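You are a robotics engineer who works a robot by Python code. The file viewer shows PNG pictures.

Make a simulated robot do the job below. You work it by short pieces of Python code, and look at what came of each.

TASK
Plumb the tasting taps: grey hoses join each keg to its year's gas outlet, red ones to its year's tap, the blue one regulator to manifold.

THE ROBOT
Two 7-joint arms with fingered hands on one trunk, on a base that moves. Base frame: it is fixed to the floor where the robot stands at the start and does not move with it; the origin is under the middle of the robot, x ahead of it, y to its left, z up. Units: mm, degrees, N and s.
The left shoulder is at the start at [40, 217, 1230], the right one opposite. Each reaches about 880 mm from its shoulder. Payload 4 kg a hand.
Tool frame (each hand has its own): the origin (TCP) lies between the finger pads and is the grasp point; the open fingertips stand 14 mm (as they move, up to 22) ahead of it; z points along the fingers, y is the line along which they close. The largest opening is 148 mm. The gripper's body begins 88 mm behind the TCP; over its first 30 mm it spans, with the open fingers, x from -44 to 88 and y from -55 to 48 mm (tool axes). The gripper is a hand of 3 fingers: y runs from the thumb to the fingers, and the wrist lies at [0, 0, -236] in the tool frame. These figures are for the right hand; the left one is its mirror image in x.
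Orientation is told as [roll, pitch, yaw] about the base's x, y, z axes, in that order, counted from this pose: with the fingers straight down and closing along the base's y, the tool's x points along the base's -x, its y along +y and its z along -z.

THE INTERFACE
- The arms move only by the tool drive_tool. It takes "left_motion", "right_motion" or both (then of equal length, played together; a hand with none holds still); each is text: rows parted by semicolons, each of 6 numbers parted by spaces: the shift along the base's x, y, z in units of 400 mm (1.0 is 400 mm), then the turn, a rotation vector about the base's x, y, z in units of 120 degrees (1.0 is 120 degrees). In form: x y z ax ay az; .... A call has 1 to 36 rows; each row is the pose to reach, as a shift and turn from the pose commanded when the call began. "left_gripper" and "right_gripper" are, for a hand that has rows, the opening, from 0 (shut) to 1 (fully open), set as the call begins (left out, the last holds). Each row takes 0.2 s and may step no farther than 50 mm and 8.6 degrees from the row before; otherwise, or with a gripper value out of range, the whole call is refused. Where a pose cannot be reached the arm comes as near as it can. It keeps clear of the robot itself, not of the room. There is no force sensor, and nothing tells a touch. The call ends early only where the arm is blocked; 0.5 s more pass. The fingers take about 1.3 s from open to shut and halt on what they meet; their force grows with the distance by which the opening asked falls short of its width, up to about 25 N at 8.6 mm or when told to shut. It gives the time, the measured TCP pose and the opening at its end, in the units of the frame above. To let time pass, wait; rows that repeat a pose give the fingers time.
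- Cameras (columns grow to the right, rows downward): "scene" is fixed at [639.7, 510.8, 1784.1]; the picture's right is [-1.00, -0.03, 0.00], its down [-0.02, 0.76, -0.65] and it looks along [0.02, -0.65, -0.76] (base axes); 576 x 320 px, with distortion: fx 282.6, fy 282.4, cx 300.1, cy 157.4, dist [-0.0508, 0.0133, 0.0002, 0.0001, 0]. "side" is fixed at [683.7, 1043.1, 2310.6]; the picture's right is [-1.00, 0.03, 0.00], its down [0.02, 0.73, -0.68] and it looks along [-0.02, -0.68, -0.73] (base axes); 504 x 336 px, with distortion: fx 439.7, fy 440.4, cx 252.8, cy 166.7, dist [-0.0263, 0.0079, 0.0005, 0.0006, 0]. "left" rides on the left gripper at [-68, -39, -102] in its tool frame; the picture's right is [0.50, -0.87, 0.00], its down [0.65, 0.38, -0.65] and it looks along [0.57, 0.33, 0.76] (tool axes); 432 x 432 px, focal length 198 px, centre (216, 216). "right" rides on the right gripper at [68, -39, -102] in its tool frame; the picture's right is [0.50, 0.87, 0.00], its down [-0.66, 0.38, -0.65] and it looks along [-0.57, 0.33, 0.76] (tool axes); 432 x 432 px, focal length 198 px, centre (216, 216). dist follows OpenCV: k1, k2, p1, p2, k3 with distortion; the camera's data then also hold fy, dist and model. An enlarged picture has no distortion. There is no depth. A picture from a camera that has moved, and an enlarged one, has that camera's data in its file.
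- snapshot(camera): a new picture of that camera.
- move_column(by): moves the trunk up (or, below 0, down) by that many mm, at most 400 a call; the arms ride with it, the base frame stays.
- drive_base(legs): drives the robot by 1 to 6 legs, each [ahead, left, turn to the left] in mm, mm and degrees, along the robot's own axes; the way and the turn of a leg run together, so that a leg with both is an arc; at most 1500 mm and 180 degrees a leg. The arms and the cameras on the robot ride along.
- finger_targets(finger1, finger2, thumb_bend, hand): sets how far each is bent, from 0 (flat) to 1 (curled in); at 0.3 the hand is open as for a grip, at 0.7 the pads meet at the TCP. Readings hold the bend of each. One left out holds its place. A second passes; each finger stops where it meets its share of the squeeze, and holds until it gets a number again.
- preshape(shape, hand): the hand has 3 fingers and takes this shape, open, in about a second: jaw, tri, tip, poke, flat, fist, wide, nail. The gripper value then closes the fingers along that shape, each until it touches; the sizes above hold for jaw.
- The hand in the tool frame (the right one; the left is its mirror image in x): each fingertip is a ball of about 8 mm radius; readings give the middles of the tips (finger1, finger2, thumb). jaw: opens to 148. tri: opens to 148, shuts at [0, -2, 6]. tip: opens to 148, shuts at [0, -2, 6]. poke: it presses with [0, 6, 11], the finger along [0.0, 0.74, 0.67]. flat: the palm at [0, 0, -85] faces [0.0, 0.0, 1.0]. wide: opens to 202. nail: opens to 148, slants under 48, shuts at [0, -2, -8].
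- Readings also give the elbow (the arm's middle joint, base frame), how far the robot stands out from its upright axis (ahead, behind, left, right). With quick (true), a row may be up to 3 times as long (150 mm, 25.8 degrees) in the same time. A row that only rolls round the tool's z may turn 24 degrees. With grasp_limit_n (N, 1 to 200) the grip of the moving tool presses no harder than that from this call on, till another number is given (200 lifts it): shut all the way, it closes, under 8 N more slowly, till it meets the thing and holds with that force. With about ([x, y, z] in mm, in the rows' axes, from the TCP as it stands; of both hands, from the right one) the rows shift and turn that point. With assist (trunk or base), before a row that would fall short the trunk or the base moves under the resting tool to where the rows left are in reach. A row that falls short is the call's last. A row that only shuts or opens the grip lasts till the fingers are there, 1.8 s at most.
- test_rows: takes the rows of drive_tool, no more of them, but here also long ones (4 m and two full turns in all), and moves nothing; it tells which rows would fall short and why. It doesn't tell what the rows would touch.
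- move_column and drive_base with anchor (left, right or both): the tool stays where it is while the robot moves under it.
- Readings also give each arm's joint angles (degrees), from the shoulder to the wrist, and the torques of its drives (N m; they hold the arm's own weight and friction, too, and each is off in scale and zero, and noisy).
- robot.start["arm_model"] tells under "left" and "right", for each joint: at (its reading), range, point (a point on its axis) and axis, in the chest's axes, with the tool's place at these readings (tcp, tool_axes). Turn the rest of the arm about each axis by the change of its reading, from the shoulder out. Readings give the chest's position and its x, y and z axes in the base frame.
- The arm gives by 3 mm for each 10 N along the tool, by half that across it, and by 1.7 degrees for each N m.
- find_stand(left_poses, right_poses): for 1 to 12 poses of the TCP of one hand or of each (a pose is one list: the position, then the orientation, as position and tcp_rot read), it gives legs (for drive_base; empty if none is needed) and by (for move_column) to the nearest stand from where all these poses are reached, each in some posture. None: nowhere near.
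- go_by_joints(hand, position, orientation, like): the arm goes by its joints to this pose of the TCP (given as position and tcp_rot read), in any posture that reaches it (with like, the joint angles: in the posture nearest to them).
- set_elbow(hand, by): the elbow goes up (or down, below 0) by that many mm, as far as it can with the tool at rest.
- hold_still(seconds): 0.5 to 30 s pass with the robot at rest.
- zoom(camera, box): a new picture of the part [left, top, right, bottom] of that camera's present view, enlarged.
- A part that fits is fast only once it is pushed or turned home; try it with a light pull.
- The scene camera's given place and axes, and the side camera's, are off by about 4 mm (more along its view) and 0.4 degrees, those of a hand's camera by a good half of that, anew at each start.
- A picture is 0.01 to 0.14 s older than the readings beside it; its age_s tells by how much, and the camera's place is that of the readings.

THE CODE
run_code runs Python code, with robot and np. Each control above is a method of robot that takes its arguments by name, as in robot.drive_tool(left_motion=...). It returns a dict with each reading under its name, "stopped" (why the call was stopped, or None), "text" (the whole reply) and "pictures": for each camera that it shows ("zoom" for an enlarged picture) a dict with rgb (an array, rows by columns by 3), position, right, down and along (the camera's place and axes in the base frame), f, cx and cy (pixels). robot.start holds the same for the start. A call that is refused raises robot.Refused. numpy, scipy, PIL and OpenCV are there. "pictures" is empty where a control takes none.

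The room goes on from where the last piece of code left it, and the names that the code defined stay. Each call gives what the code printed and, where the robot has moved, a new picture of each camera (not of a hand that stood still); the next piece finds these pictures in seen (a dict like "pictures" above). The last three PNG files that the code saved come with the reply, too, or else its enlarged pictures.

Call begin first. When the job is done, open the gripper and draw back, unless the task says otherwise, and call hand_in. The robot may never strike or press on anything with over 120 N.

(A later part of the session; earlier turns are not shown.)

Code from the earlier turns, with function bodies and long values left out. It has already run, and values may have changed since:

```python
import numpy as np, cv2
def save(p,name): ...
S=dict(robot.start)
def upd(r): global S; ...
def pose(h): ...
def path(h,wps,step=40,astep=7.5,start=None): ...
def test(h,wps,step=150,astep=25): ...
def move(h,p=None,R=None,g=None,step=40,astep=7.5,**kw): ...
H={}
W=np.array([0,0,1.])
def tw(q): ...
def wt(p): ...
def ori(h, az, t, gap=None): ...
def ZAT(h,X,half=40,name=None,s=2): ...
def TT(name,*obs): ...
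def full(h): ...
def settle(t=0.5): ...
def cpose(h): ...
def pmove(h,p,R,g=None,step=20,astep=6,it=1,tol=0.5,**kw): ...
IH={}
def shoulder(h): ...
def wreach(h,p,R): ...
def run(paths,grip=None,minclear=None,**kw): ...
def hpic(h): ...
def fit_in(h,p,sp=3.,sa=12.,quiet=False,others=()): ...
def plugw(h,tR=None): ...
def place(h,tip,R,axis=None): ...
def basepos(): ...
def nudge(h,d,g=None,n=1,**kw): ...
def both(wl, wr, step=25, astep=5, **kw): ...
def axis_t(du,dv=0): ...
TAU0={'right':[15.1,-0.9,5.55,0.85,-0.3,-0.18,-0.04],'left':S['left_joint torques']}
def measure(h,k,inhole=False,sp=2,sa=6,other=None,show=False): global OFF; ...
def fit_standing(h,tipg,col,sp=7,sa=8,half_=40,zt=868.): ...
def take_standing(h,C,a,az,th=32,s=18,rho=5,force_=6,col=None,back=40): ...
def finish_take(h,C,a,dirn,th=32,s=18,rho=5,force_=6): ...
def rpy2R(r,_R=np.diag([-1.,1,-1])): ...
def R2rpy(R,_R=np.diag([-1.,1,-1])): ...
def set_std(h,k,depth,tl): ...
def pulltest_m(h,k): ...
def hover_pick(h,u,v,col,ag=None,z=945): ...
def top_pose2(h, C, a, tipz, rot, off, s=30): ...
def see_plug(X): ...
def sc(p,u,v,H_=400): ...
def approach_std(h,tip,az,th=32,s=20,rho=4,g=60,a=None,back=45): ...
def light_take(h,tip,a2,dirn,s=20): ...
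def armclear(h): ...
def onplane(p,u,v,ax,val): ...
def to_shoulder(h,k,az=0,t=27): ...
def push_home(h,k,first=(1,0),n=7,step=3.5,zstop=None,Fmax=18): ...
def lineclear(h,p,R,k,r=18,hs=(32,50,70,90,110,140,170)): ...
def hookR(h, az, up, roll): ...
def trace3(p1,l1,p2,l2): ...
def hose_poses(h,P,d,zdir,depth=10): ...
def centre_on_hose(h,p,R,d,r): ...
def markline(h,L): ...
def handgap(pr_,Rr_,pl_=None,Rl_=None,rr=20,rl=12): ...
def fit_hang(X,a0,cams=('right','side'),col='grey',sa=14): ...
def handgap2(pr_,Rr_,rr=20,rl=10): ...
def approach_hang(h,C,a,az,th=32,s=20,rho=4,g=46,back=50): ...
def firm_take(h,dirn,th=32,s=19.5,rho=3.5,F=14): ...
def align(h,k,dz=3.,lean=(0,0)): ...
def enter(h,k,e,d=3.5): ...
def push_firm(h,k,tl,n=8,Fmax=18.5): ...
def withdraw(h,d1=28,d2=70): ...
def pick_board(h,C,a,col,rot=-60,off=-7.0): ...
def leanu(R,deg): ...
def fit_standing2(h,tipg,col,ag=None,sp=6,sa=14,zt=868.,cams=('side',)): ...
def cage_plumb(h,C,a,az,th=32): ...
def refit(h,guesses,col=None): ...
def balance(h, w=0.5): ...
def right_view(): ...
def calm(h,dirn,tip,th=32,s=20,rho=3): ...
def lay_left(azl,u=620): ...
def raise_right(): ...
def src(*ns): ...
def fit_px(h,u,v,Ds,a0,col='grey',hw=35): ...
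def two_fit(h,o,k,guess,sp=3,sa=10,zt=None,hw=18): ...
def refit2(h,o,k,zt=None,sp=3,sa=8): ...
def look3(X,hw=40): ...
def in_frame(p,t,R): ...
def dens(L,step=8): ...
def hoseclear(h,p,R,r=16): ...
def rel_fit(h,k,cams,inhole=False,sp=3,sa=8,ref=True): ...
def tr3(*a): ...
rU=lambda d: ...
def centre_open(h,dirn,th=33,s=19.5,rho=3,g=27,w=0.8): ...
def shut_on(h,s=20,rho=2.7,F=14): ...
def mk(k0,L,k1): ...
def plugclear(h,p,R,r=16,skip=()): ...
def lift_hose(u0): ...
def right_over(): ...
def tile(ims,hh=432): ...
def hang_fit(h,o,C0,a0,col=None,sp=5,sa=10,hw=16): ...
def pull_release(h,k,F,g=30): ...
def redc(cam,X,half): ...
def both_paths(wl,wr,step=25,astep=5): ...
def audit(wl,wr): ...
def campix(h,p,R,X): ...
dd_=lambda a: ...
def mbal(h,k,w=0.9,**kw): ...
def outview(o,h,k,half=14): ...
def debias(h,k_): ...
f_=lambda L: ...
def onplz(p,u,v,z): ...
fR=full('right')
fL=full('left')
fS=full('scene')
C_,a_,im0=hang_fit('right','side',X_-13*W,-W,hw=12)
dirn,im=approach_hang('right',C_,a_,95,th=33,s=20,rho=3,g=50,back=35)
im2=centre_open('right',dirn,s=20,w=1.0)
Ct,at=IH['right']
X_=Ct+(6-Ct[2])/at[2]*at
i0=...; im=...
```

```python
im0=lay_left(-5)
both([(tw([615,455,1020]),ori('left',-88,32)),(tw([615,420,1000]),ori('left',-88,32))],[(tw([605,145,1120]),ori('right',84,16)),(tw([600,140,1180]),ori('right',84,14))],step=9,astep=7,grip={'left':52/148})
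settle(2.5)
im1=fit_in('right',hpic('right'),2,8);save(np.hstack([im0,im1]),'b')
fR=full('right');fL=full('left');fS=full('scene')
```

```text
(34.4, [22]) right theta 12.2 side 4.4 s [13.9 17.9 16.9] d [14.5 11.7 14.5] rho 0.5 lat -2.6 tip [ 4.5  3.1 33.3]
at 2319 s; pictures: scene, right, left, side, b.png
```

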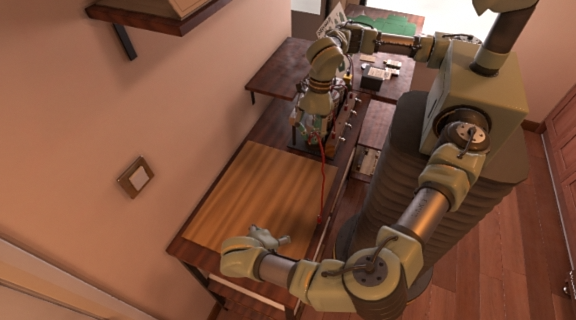

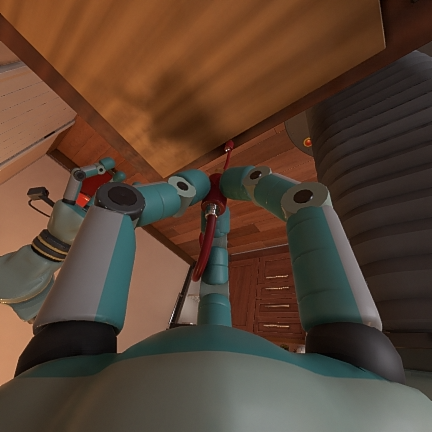

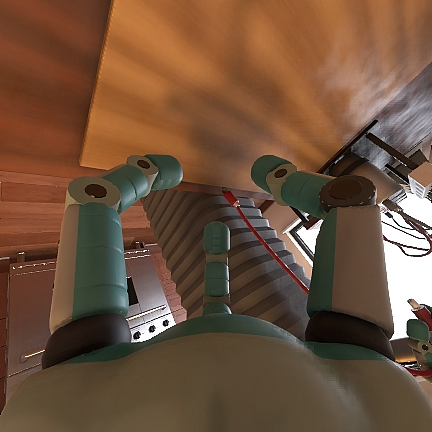

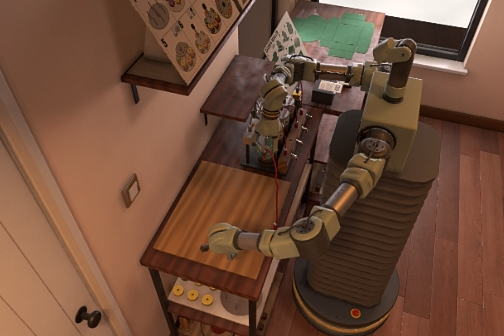

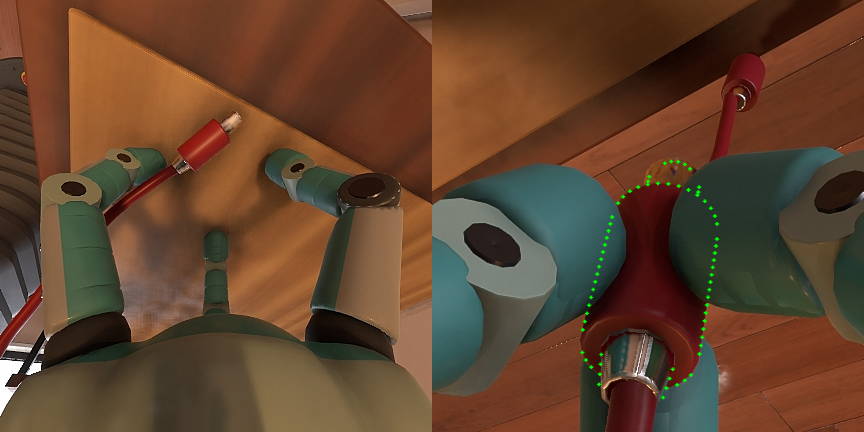

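```python
X_=TT('plug',(fR,229,145),(fL,231,198),(fS,319,220))
run({'right':path('right',[(tw([600,140,1200]),None),(tw([690,135,1200]),ori('right',72,14))],7,3)});settle(4)
fR=full('right');fL=full('left');fS=full('scene')
```

```text
plug [520.3 242.5 889.7] [1.4, 1.5, 2.0]
at 2329 s; pictures: scene, right, side
```

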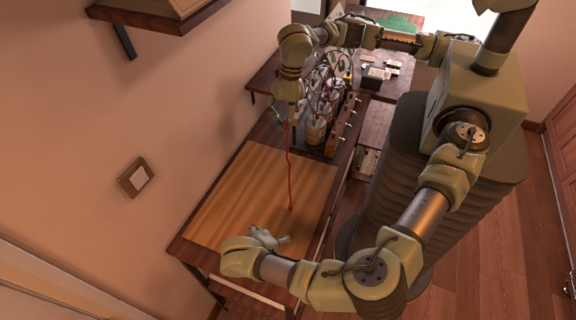

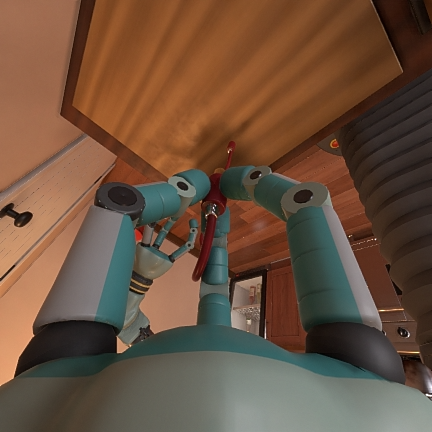

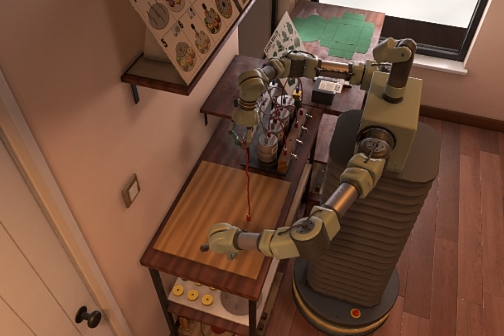

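```python
X_=TT('plug',(fR,231,146),(fS,290,209))
C_,a_=fit_hang(X_,-W,cams=('scene','side','left'),col='red',sa=10)
dz_=float(np.clip(wt(C_)[2]-880.5,0,22));print(dz_);nudge('right',[0,0,-dz_],n=4);settle(2.5)
C_,a_=fit_hang(C_-dz_*W+13*W,-W,cams=('scene','side','left'),col='red',sa=10)
```

```text
plug [628.4 247.6 901. ] [1.8, 1.8]
[618.8 247.9 896.6] [-0.08  0.11 -0.99] (29.8, [3, 28, 35])
16.074056404402427
[606.9 248.7 890.3] [-0.08  0.05 -1.  ] (11.1, [37, 4, 2])
at 2336 s; pictures: scene, right, side, a.png
```

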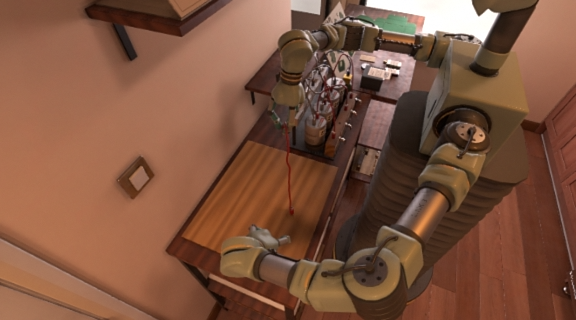

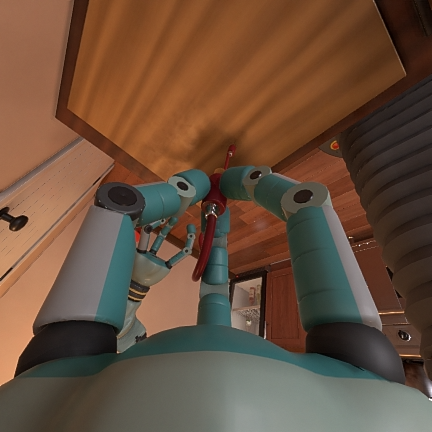

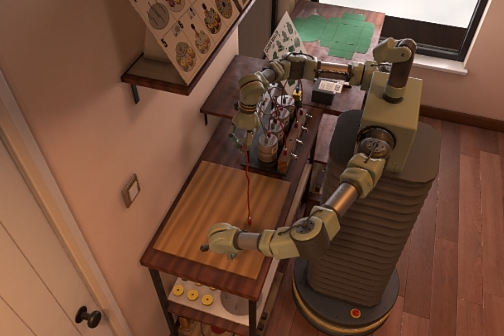

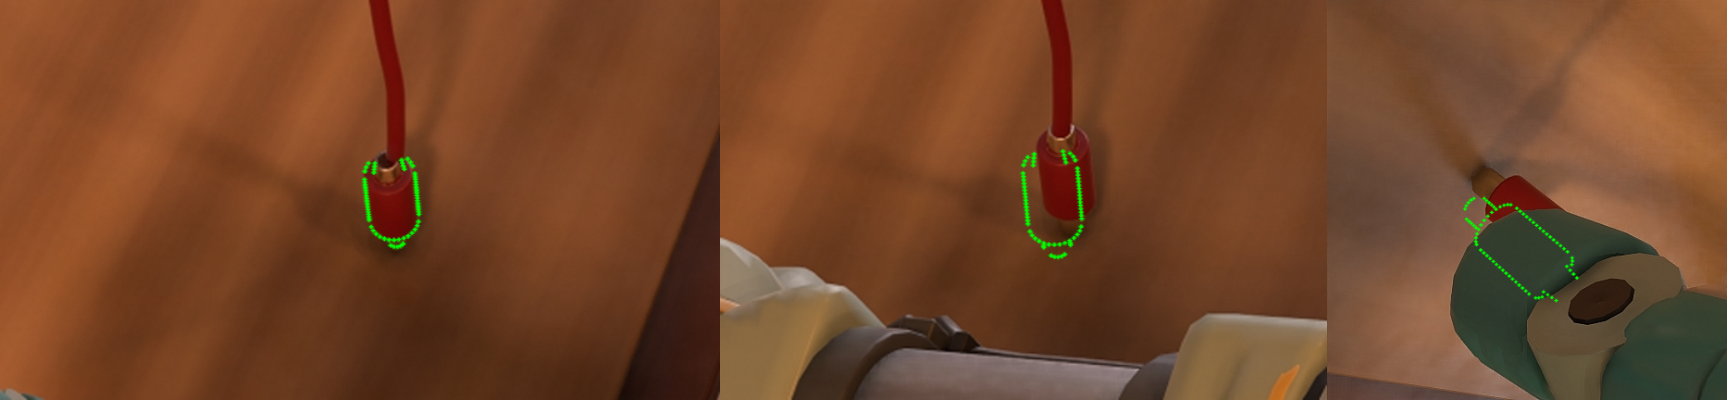

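```python
nudge('right',[0,0,-2.5]);move('left',tw([575,400,1000]),step=15);settle(3)
C_,a_=fit_hang(tw([610,248,894]),-W,cams=('scene','side','left'),col='red',sa=12)
C_,a_=fit_hang(C_-13*a_,a_,cams=('scene','side','left'),col='red',sa=8)
```

```text
[616.9 253.8 879.4] [-0.07  0.16 -0.98] (74.4, [13, 22, 53])
[616.9 253.7 879.6] [-0.08  0.13 -0.99] (80.6, [15, 19, 51])
at 2344 s; pictures: scene, left, side, a.png
```

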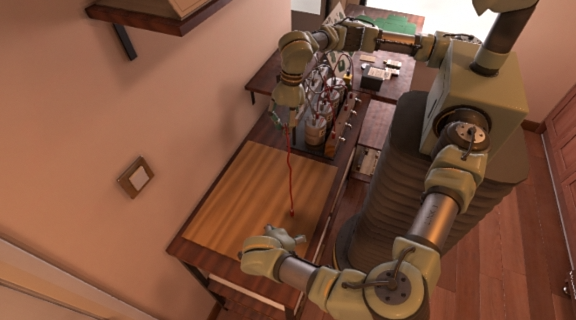

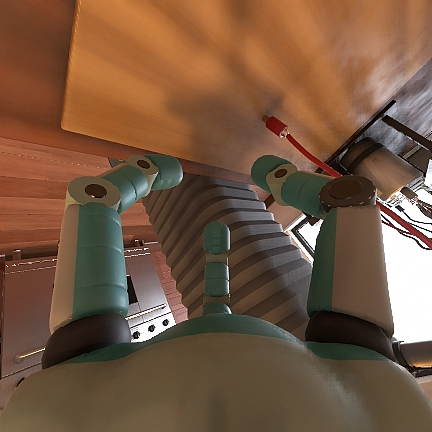

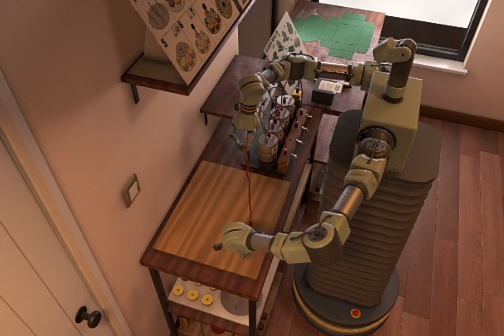

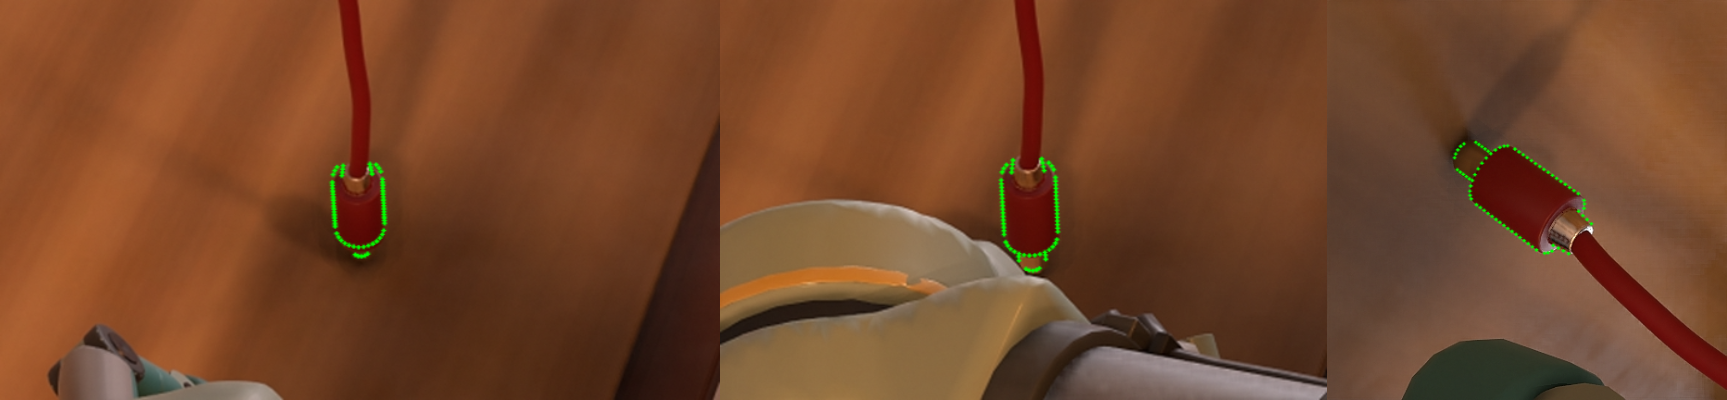

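```python
dirn,im=approach_hang('left',C_,a_,-85,th=33,s=20,rho=3,g=46,back=35)
im2=centre_open('left',dirn,s=20,w=1.0);save(np.hstack([im,im2]),'a')
```

```text
(33.1, [58]) left theta 33.9 side -2.4 s [-2.4 25.3 21.5] d [32.8 25.6 29.4] rho 8.0 lat 1.8 tip [-7.9  5.1 31.9]
(31.7, [56]) left theta 34.4 side -1.9 s [ 3.5 21.8 21.7] d [20.  19.  19.5] rho 3.7 lat 0.2 tip [-11.8   5.9  30.6]
at 2351 s; pictures: scene, left, side, a.png
```

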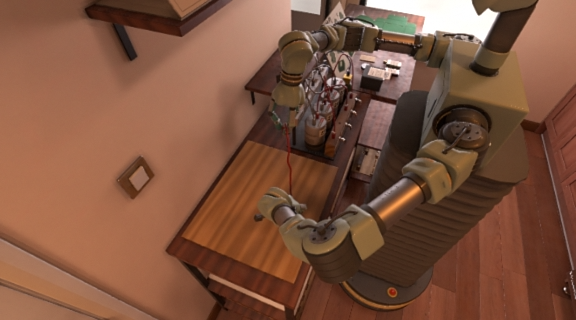

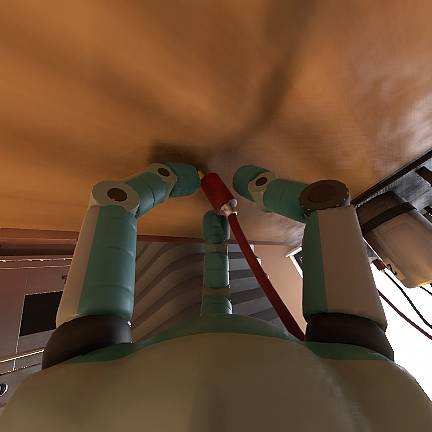

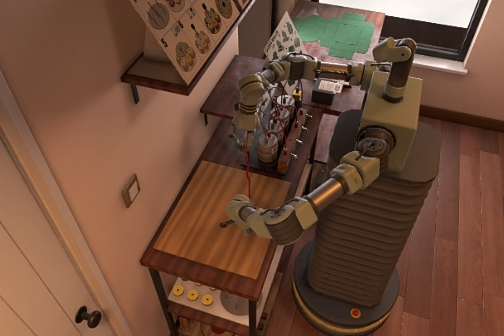

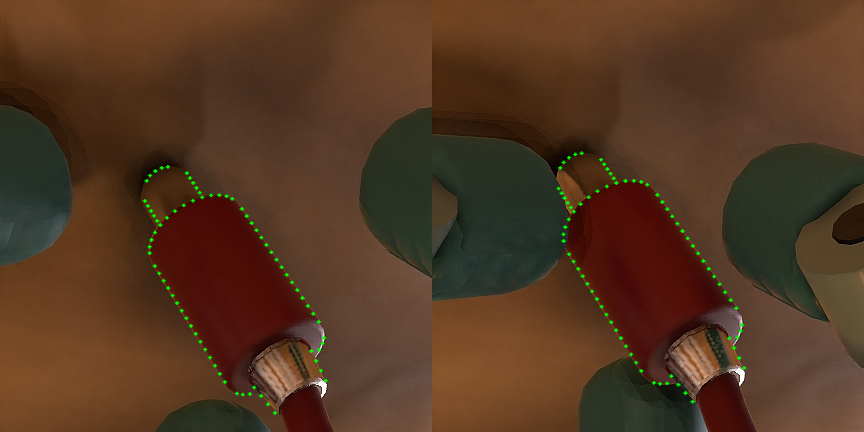

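```python
im=shut_on('left',s=20,F=14)
both([(tw([615,275,960]),ori('left',-85,25)),(tw([610,290,1100]),ori('left',-75,18)),(tw([600,290,1230]),ori('left',-65,15))],[(tw([660,120,1185]),ori('right',74,12)),(tw([610,70,1190]),ori('right',72,10)),(tw([585,65,1240]),ori('right',68,8))],step=18,astep=5)
save(np.hstack([im,fit_in('left',hpic('left'),2,8),fit_in('right',hpic('right'),2,8)]),'a')
r_=upd(robot.drive_base(legs=[[-60,-70,0]]));print(r_['stopped'],basepos())
print(wt(pose('left')[0]).round(),wt(pose('right')[0]).round(),wt(shoulder('left')).round(),wt(shoulder('right')).round())
```

```text
corr [-0.2 -0.7 -0.5]
gap 15.8 [[-11.9, 7.6, 4.5], [12.1, 6.0, 5.1], [0.4, -14.9, 4.6]]
(23.5, [33]) left theta 23.7 side -2.9 s [11.4 20.  19.4] d [16.2 10.3 14.9] rho 2.9 lat 1.5 tip [-7.4  4.4 32.4]
gap 15.5 [[-10.4, 6.8, 5.2], [11.4, 6.5, 5.6], [-0.4, -14.1, 5.5]]
(26.4, [27]) left theta 23.1 side -3.5 s [11.5 19.2 17.9] d [14.9  9.7 14.7] rho 3.4 lat 1.9 tip [-6.8  4.1 32.7]
(34.9, [20]) left theta 20.5 side -2.7 s [12.1 19.7 17.9] d [15.2 10.6 14.4] rho 3.6 lat 1.6 tip [-5.6  3.5 33.1]
(34.8, [22]) right theta 11.6 side 4.4 s [14.5 18.2 17.3] d [14.7 11.4 14.7] rho 0.6 lat -2.9 tip [ 4.   3.2 33.9]
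None (array([ 128.55836868, -101.92765004]), -20.5)
[ 541.  225. 1229.] [ 527.   -2. 1239.] [ 171.  119. 1325.] [ 170. -315. 1327.]
at 2361 s; pictures: scene, right, left, side, a.png
```

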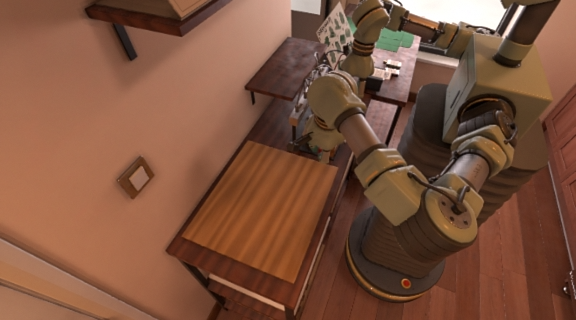

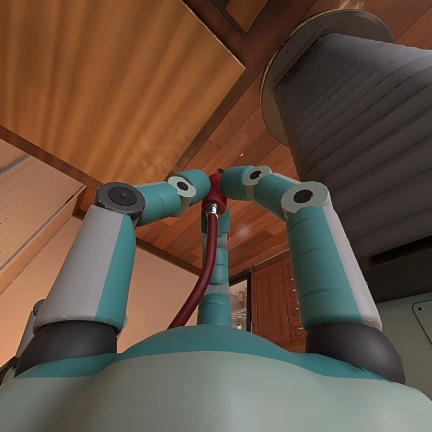

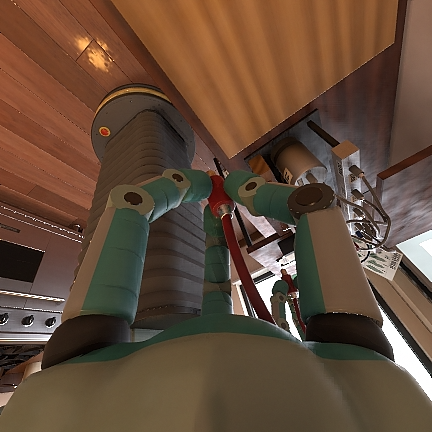

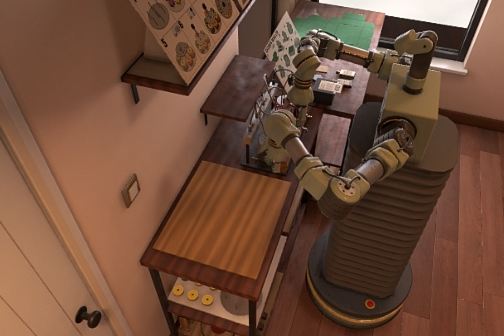

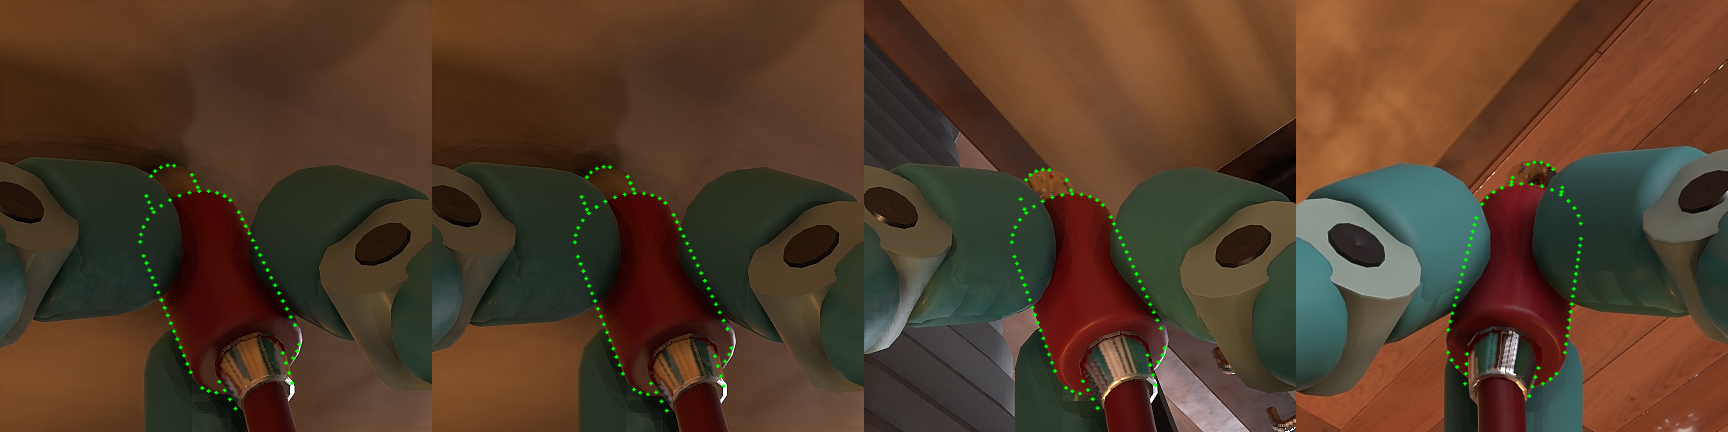

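```python
for az_ in (-35,-25,-15):
  p_,R_=place('right',H['K3w']+W*14,ori('right',az_,12),axis_t(0))
  for da_ in (-40,-25,-10):
    P_=[p_-dd_(da_)*s_+W*s_*0.12 for s_ in np.arange(0,131,10)]+[p_-W*26];hc=[hoseclear('right',p,R_) for p in P_]
    print(az_,da_,min((plugclear('right',p,R_) for p in P_),key=lambda x:x[1]),{k:min(x[k] for x in hc) for k in hc[0] if min(x[k] for x in hc)<12},'start',min(hc[-2].items(),key=lambda x:x[1]))
p_,R_=place('right',H['K3w']+W*14,ori('right',-24,12),axis_t(0))
WR=[(tw([520,-240,1225]),ori('right',50,10)),(tw([520,-345,1150]),ori('right',15,12)),(p_-125*dd_(-22)+W*18,R_),(p_,R_)]
WL=[(tw([520,-20,1220]),ori('left',-60,17)),(tw([505,-130,1160]),ori('left',-55,18)),(tw([500,-160,1120]),ori('left',-52,20)),(tw([512,-240,1105]),ori('left',-50,22))]
audit(WL,WR);print(campix('left',*WL[-1],H['K3w']));print(test('right',WR)[:600]);print(test('left',WL)[:600])
```

```text
-35 -40 ('K3g', 9.2) {'B': 2, 'K3M0': 5, 'RC': -25} start ('RA', 33)
-35 -25 ('K3g', 15.8) {'B': 2, 'RC': -25} start ('RA', 62)
-35 -10 ('K3g', 18.8) {'B': 2, 'RC': -25} start ('RC', 69)
-25 -40 ('K3g', 8.4) {'B': 0, 'K3M0': 4, 'RC': -26} start ('RA', 30)
-25 -25 ('K3g', 14.2) {'B': 0, 'K3M0': 10, 'RC': -26} start ('RA', 59)
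-25 -10 ('K3g', 15.3) {'B': 0, 'RC': -26} start ('RC', 67)
-15 -40 ('K3g', 8.1) {'B': 0, 'K3M0': 3, 'RC': -27} start ('RA', 27)
-15 -25 ('K3g', 11.8) {'B': 0, 'K3M0': 8, 'RC': -27} start ('RA', 57)
-15 -10 ('K3g', 11.8) {'B': 0, 'RC': -27} start ('RC', 62)
left hose {'B': 229, 'RB': 66, 'K3M0': 132, 'M3K1': 96, 'M2K0': 140, 'M1K2': 110, 'RC': 147, 'RA': 42} env ('keg1', 124.9) plug ('K1w', 128.4) reach 343 407
right hose {'B': 0, 'RB': 106, 'K3M0': 12, 'M3K1': 36, 'M2K0': 82, 'M1K2': 91, 'RC': -10, 'RA': 67} env ('keg3', 30.4) plug ('K3g', 15.2) reach 310 453
gap 119 dist 209 227
(array([312.94434025, 177.64430071]), array([ 515.8822423 , -139.18750824, 1184.81710155]), np.float64(350.05991660848434))
every row is in reach
right fingertips at the last pose, as now bent (base frame): [[467.0, -602.0, 1051.0], [491.0, -606.0, 1056.0], [474.0, -622.0, 1055.0]]
left hand would fall short: row 2, 3, 4, 5 (row 2: the arm would meet the other arm; short by 14.0 mm and 0.0 degrees; the last pose is in reach with the trunk moved by -400.0 mm; with assist the robot looks for a place from which the rows are in reach)
left fingertips at the last pose, as now bent (base frame): [[392.0, -395.0, 1097.0], [388.0, -416.0, 1104.0], [409.0, -408.0, 1104.0]]
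at 2361 s; pictures: scene, side
```

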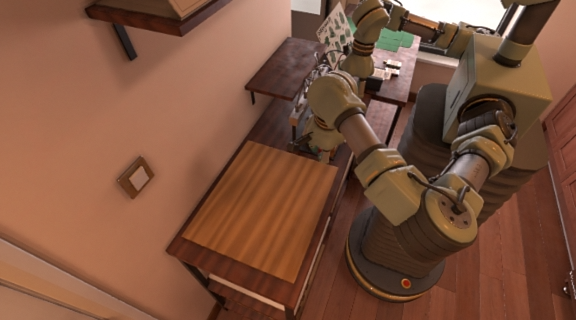

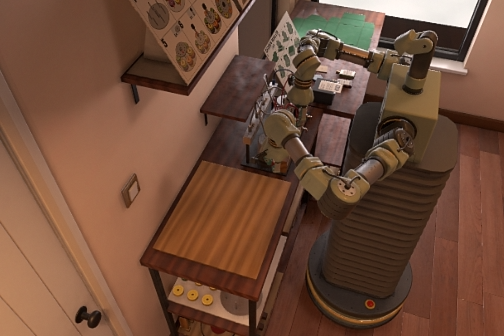

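```python
both(WL[:3],WR[:3],step=20,astep=5);settle(0.5)
save(np.hstack([fit_in('left',hpic('left'),2,8),fit_in('right',hpic('right'),2,8)]),'a');ZAT('scene',tw([600,-330,1130]),36,'b',s=2)
```

```text
(31.1, [23]) left theta 20.1 side -3.4 s [11.1 18.7 16.9] d [14.  10.6 13.5] rho 2.8 lat 0.6 tip [-6.4  2.4 32.1]
(34.9, [20]) right theta 9.6 side 2.4 s [14.4 17.  16.9] d [14.5 11.9 14.4] rho 0.4 lat -2.5 tip [ 3.   3.3 33.4]
at 2373 s; pictures: scene, right, left, side, a.png, b.png
```

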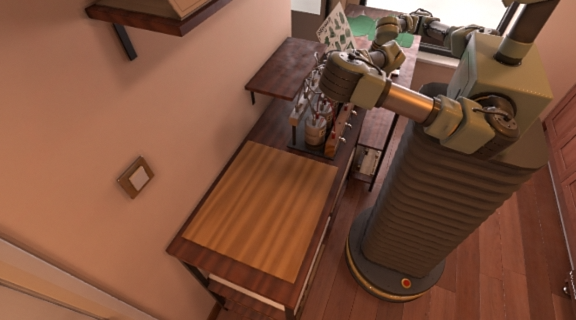

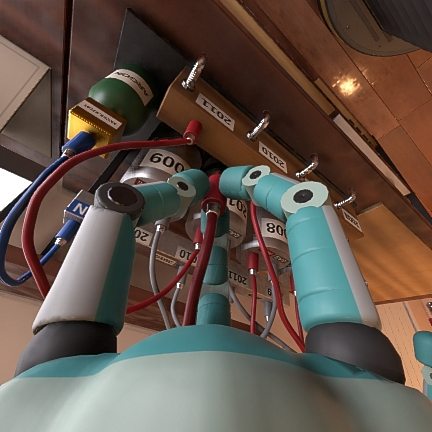

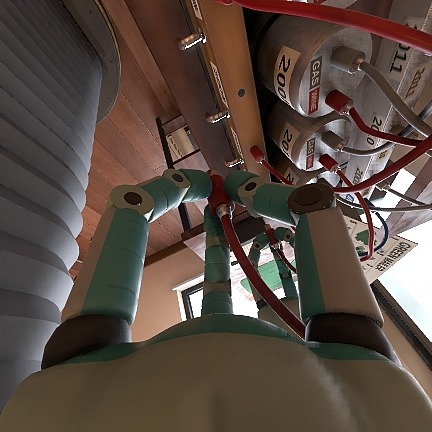

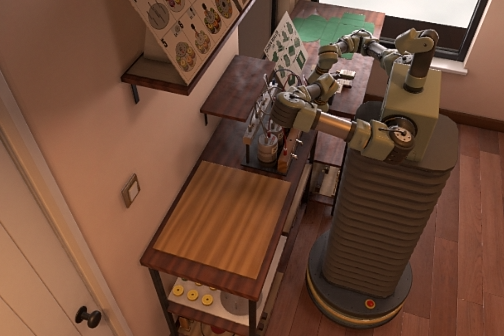

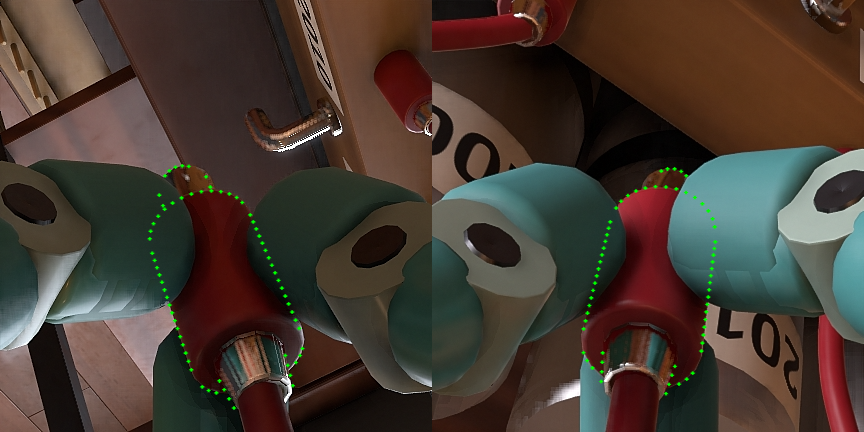

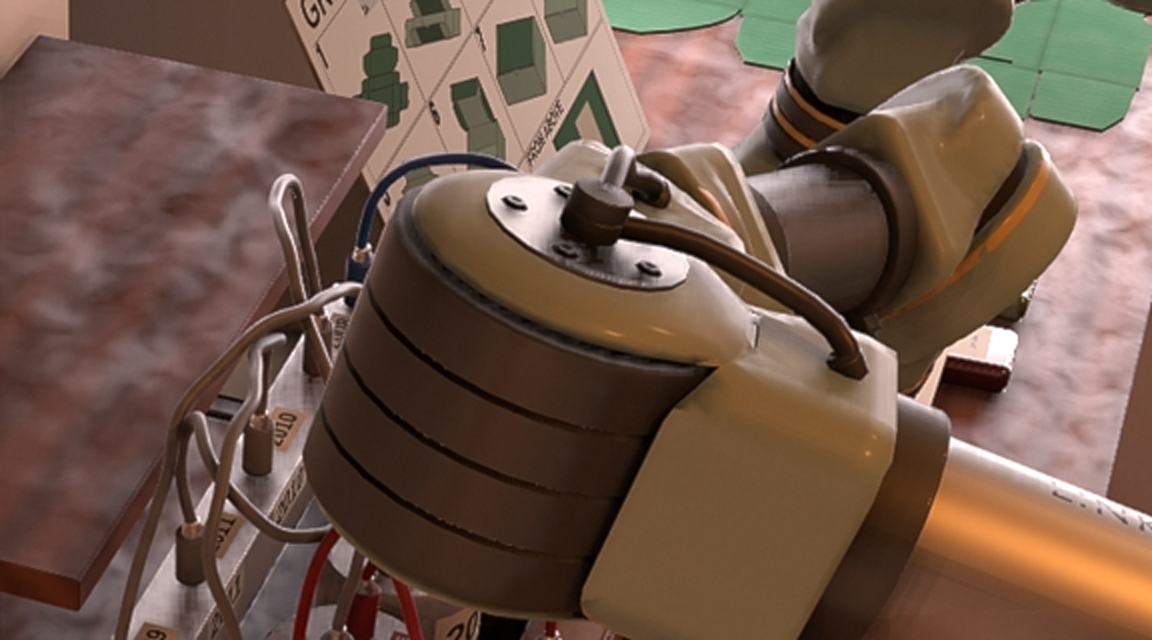

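```python
p_,R_=place('right',H['K3w']+W*14,ori('right',-24,10),axis_t(0))
both(WL[3:],[(p_,R_)],step=10,astep=5);settle(0.5)
TAU0['right']=S['right_joint torques']
e,tl,im=measure('right','K3w',show=True);save(cv2.resize(np.hstack([im,outview('left','right','K3w',18)]),None,fx=1.3,fy=1.3),'a')
```

```text
{'K3w': [0.7, 0.8]}
t 2379 (32.6, [13]) tip-hole [ 0.2  2.5 11.9] tilt [2.1 2.3] off [0.4 0.7 0.4] 1 True tcp [ 657.6 -405.9 1055.7] F [0. 0. 0.]
right theta 8.8 side -0.2 s [15.  16.8 17.7] d [14.9 11.7 14.4] rho 0.7 lat -2.7 tip [ 1.7  4.2 33.8]
at 2382 s; pictures: scene, right, left, side, a.png
```

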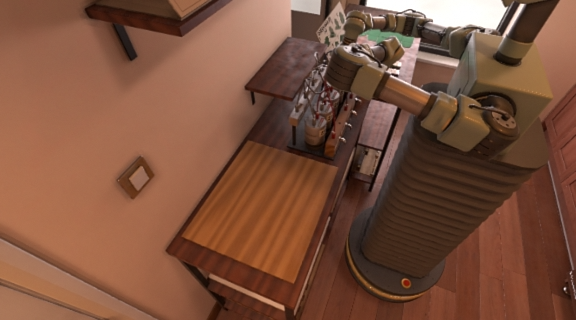

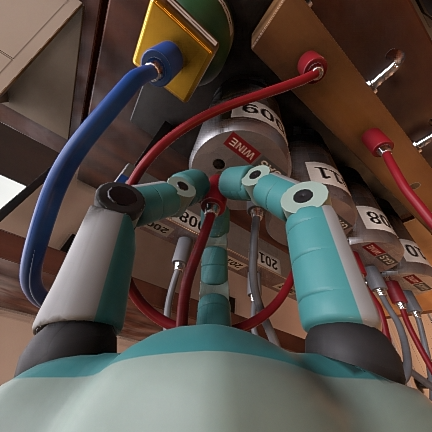

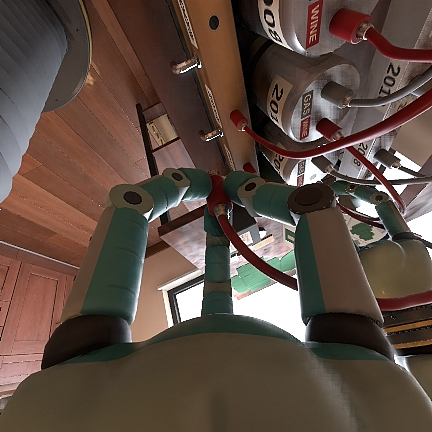

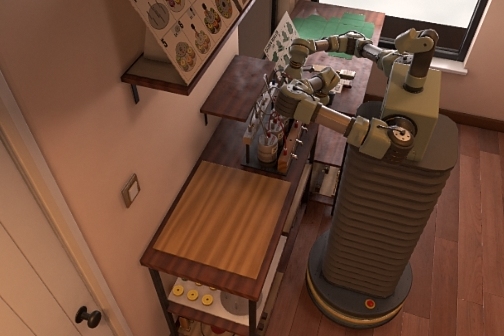

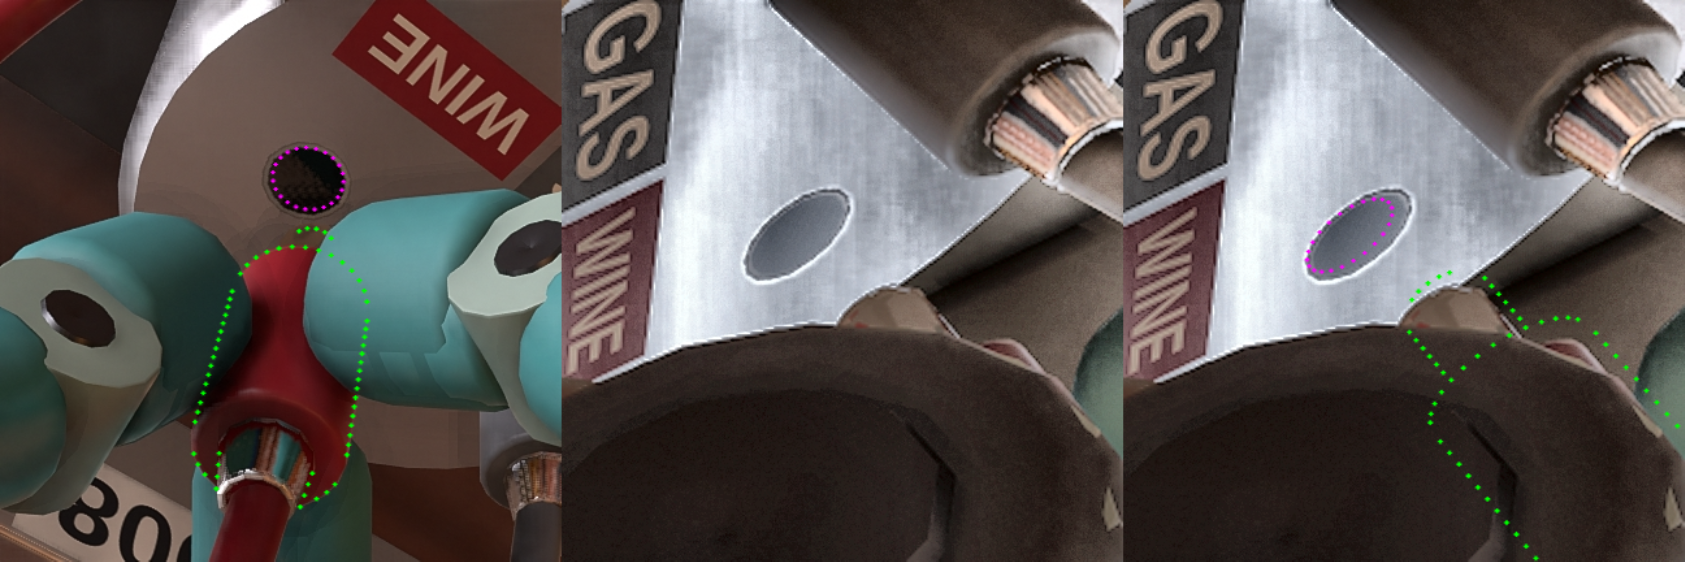

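```python
t_,R_=pose('left');R2=ori('left',-56,30);print(campix('left',t_,R2,H['K3w']),hoseclear('left',t_,R2),round(wreach('left',t_,R2)))
move('left',t_,R2,astep=4)
e,tl,im=align('right','K3w');save(cv2.resize(np.hstack([im,outview('left','right','K3w',14)]),None,fx=1.3,fy=1.3),'a')
```

```text
(array([308.20397344, 152.03484576]), array([ 520.1355776 , -131.56166338, 1171.73972746]), np.float64(347.9088778681189)) {'B': 232, 'RB': 83, 'K3M0': 134, 'M3K1': 97, 'M2K0': 148, 'M1K2': 111, 'RC': 147, 'RA': 43} 375
t 2387 (31.7, [17]) tip-hole [-1.5  0.2  3.4] tilt [-2.8  1.3] off [0. 0. 0.] 0 False tcp [ 658.1 -407.7 1047.5] F [ 0.4  0.1 -1. ]
right theta 11.7 side -0.4 s [14.4 17.2 17.9] d [15.1 11.3 14.1] rho 1.0 lat -2.9 tip [ 2.6  5.  33.8]
at 2390 s; pictures: scene, right, left, side, a.png
```

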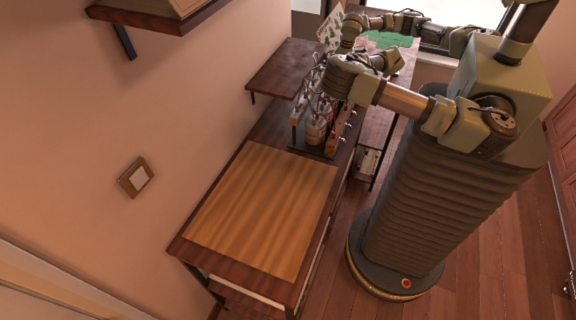

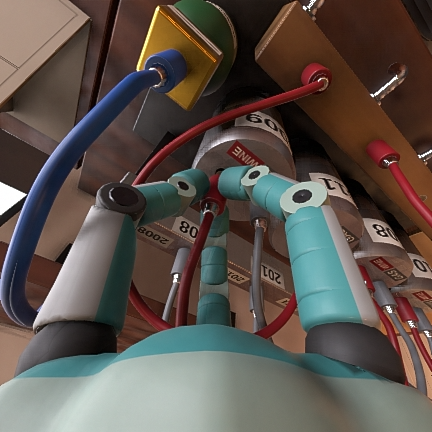

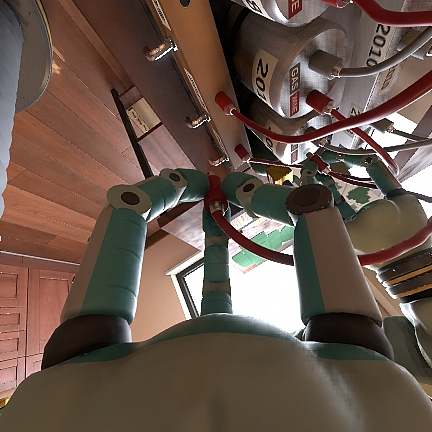

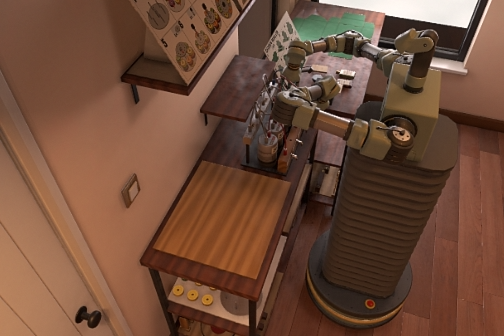

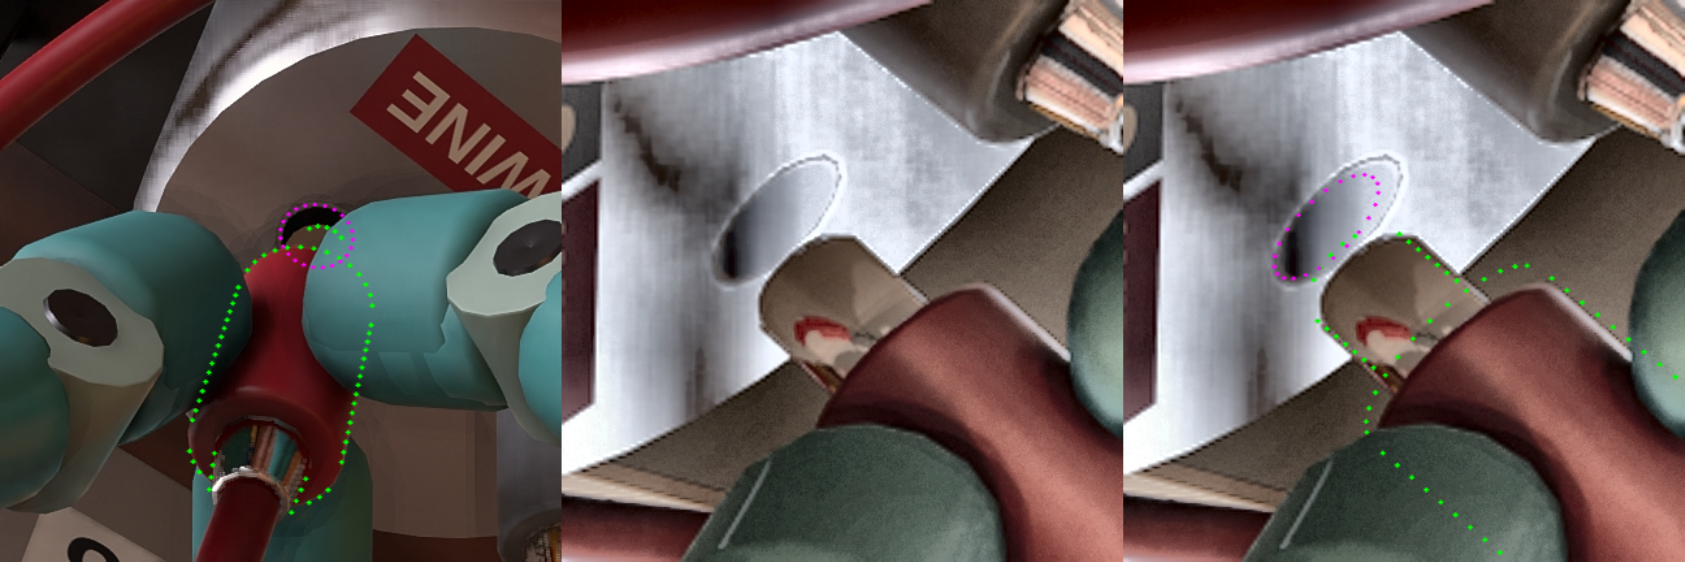

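```python
t_,R_=cpose('right');tip_,ax_=plugw('right',(t_,R_))
p_,R_=place('right',tip_+tw([1.4,0.5,-1.3]),R_,axis_t(-0.8,0.4));pmove('right',p_,R_,step=6,astep=3,it=0)
e,tl,im=measure('right','K3w');save(cv2.resize(np.hstack([im,outview('left','right','K3w',14)]),None,fx=1.3,fy=1.3),'a')
```

```text
t 2393 (30.5, [18]) tip-hole [-0.1  1.1  0.4] tilt [-2.4 -0.2] off [0. 0. 0.] 0 False tcp [ 658.3 -406.1 1044.9] F [-0.2 -0.1  0.5]
right theta 12.9 side 0.9 s [14.4 18.8 18.1] d [15.3 11.6 14.3] rho 1.7 lat -3.4 tip [ 2.6  4.9 34.2]
at 2395 s; pictures: scene, side, a.png
```

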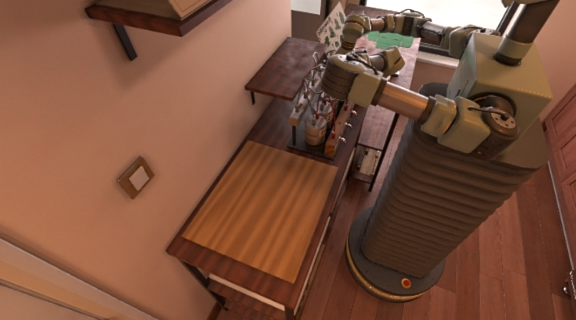

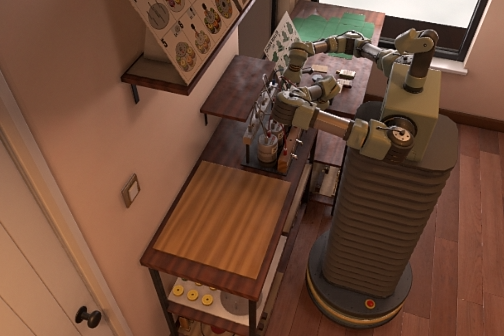

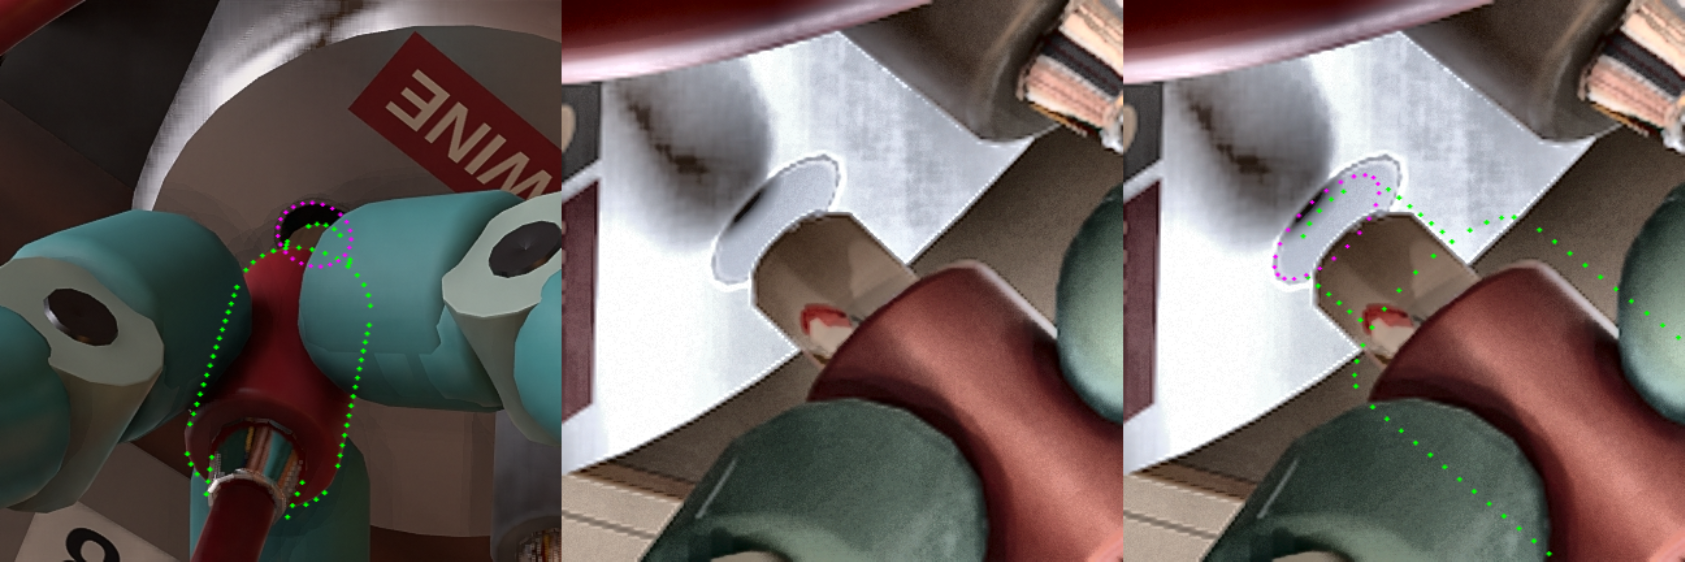

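```python
e,tl,im=enter('right','K3w',np.array([-0.8,-0.3,2.6]),d=4)
save(cv2.resize(np.hstack([im,outview('left','right','K3w',14)]),None,fx=1.3,fy=1.3),'a')
```

```text
t 2399 (29.2, [17]) tip-hole [-0.3 -0.  -4. ] tilt [-4.5  0.3] off [0. 0. 0.] 0 False tcp [ 659.7 -407.1 1039.4] F [-0.1 -0.8  1.4]
right theta 15.0 side 1.3 s [14.3 17.2 17.5] d [14.6 11.2 13.1] rho 1.3 lat -2.8 tip [ 4.   4.8 32.9]
at 2402 s; pictures: scene, right, side, a.png
```

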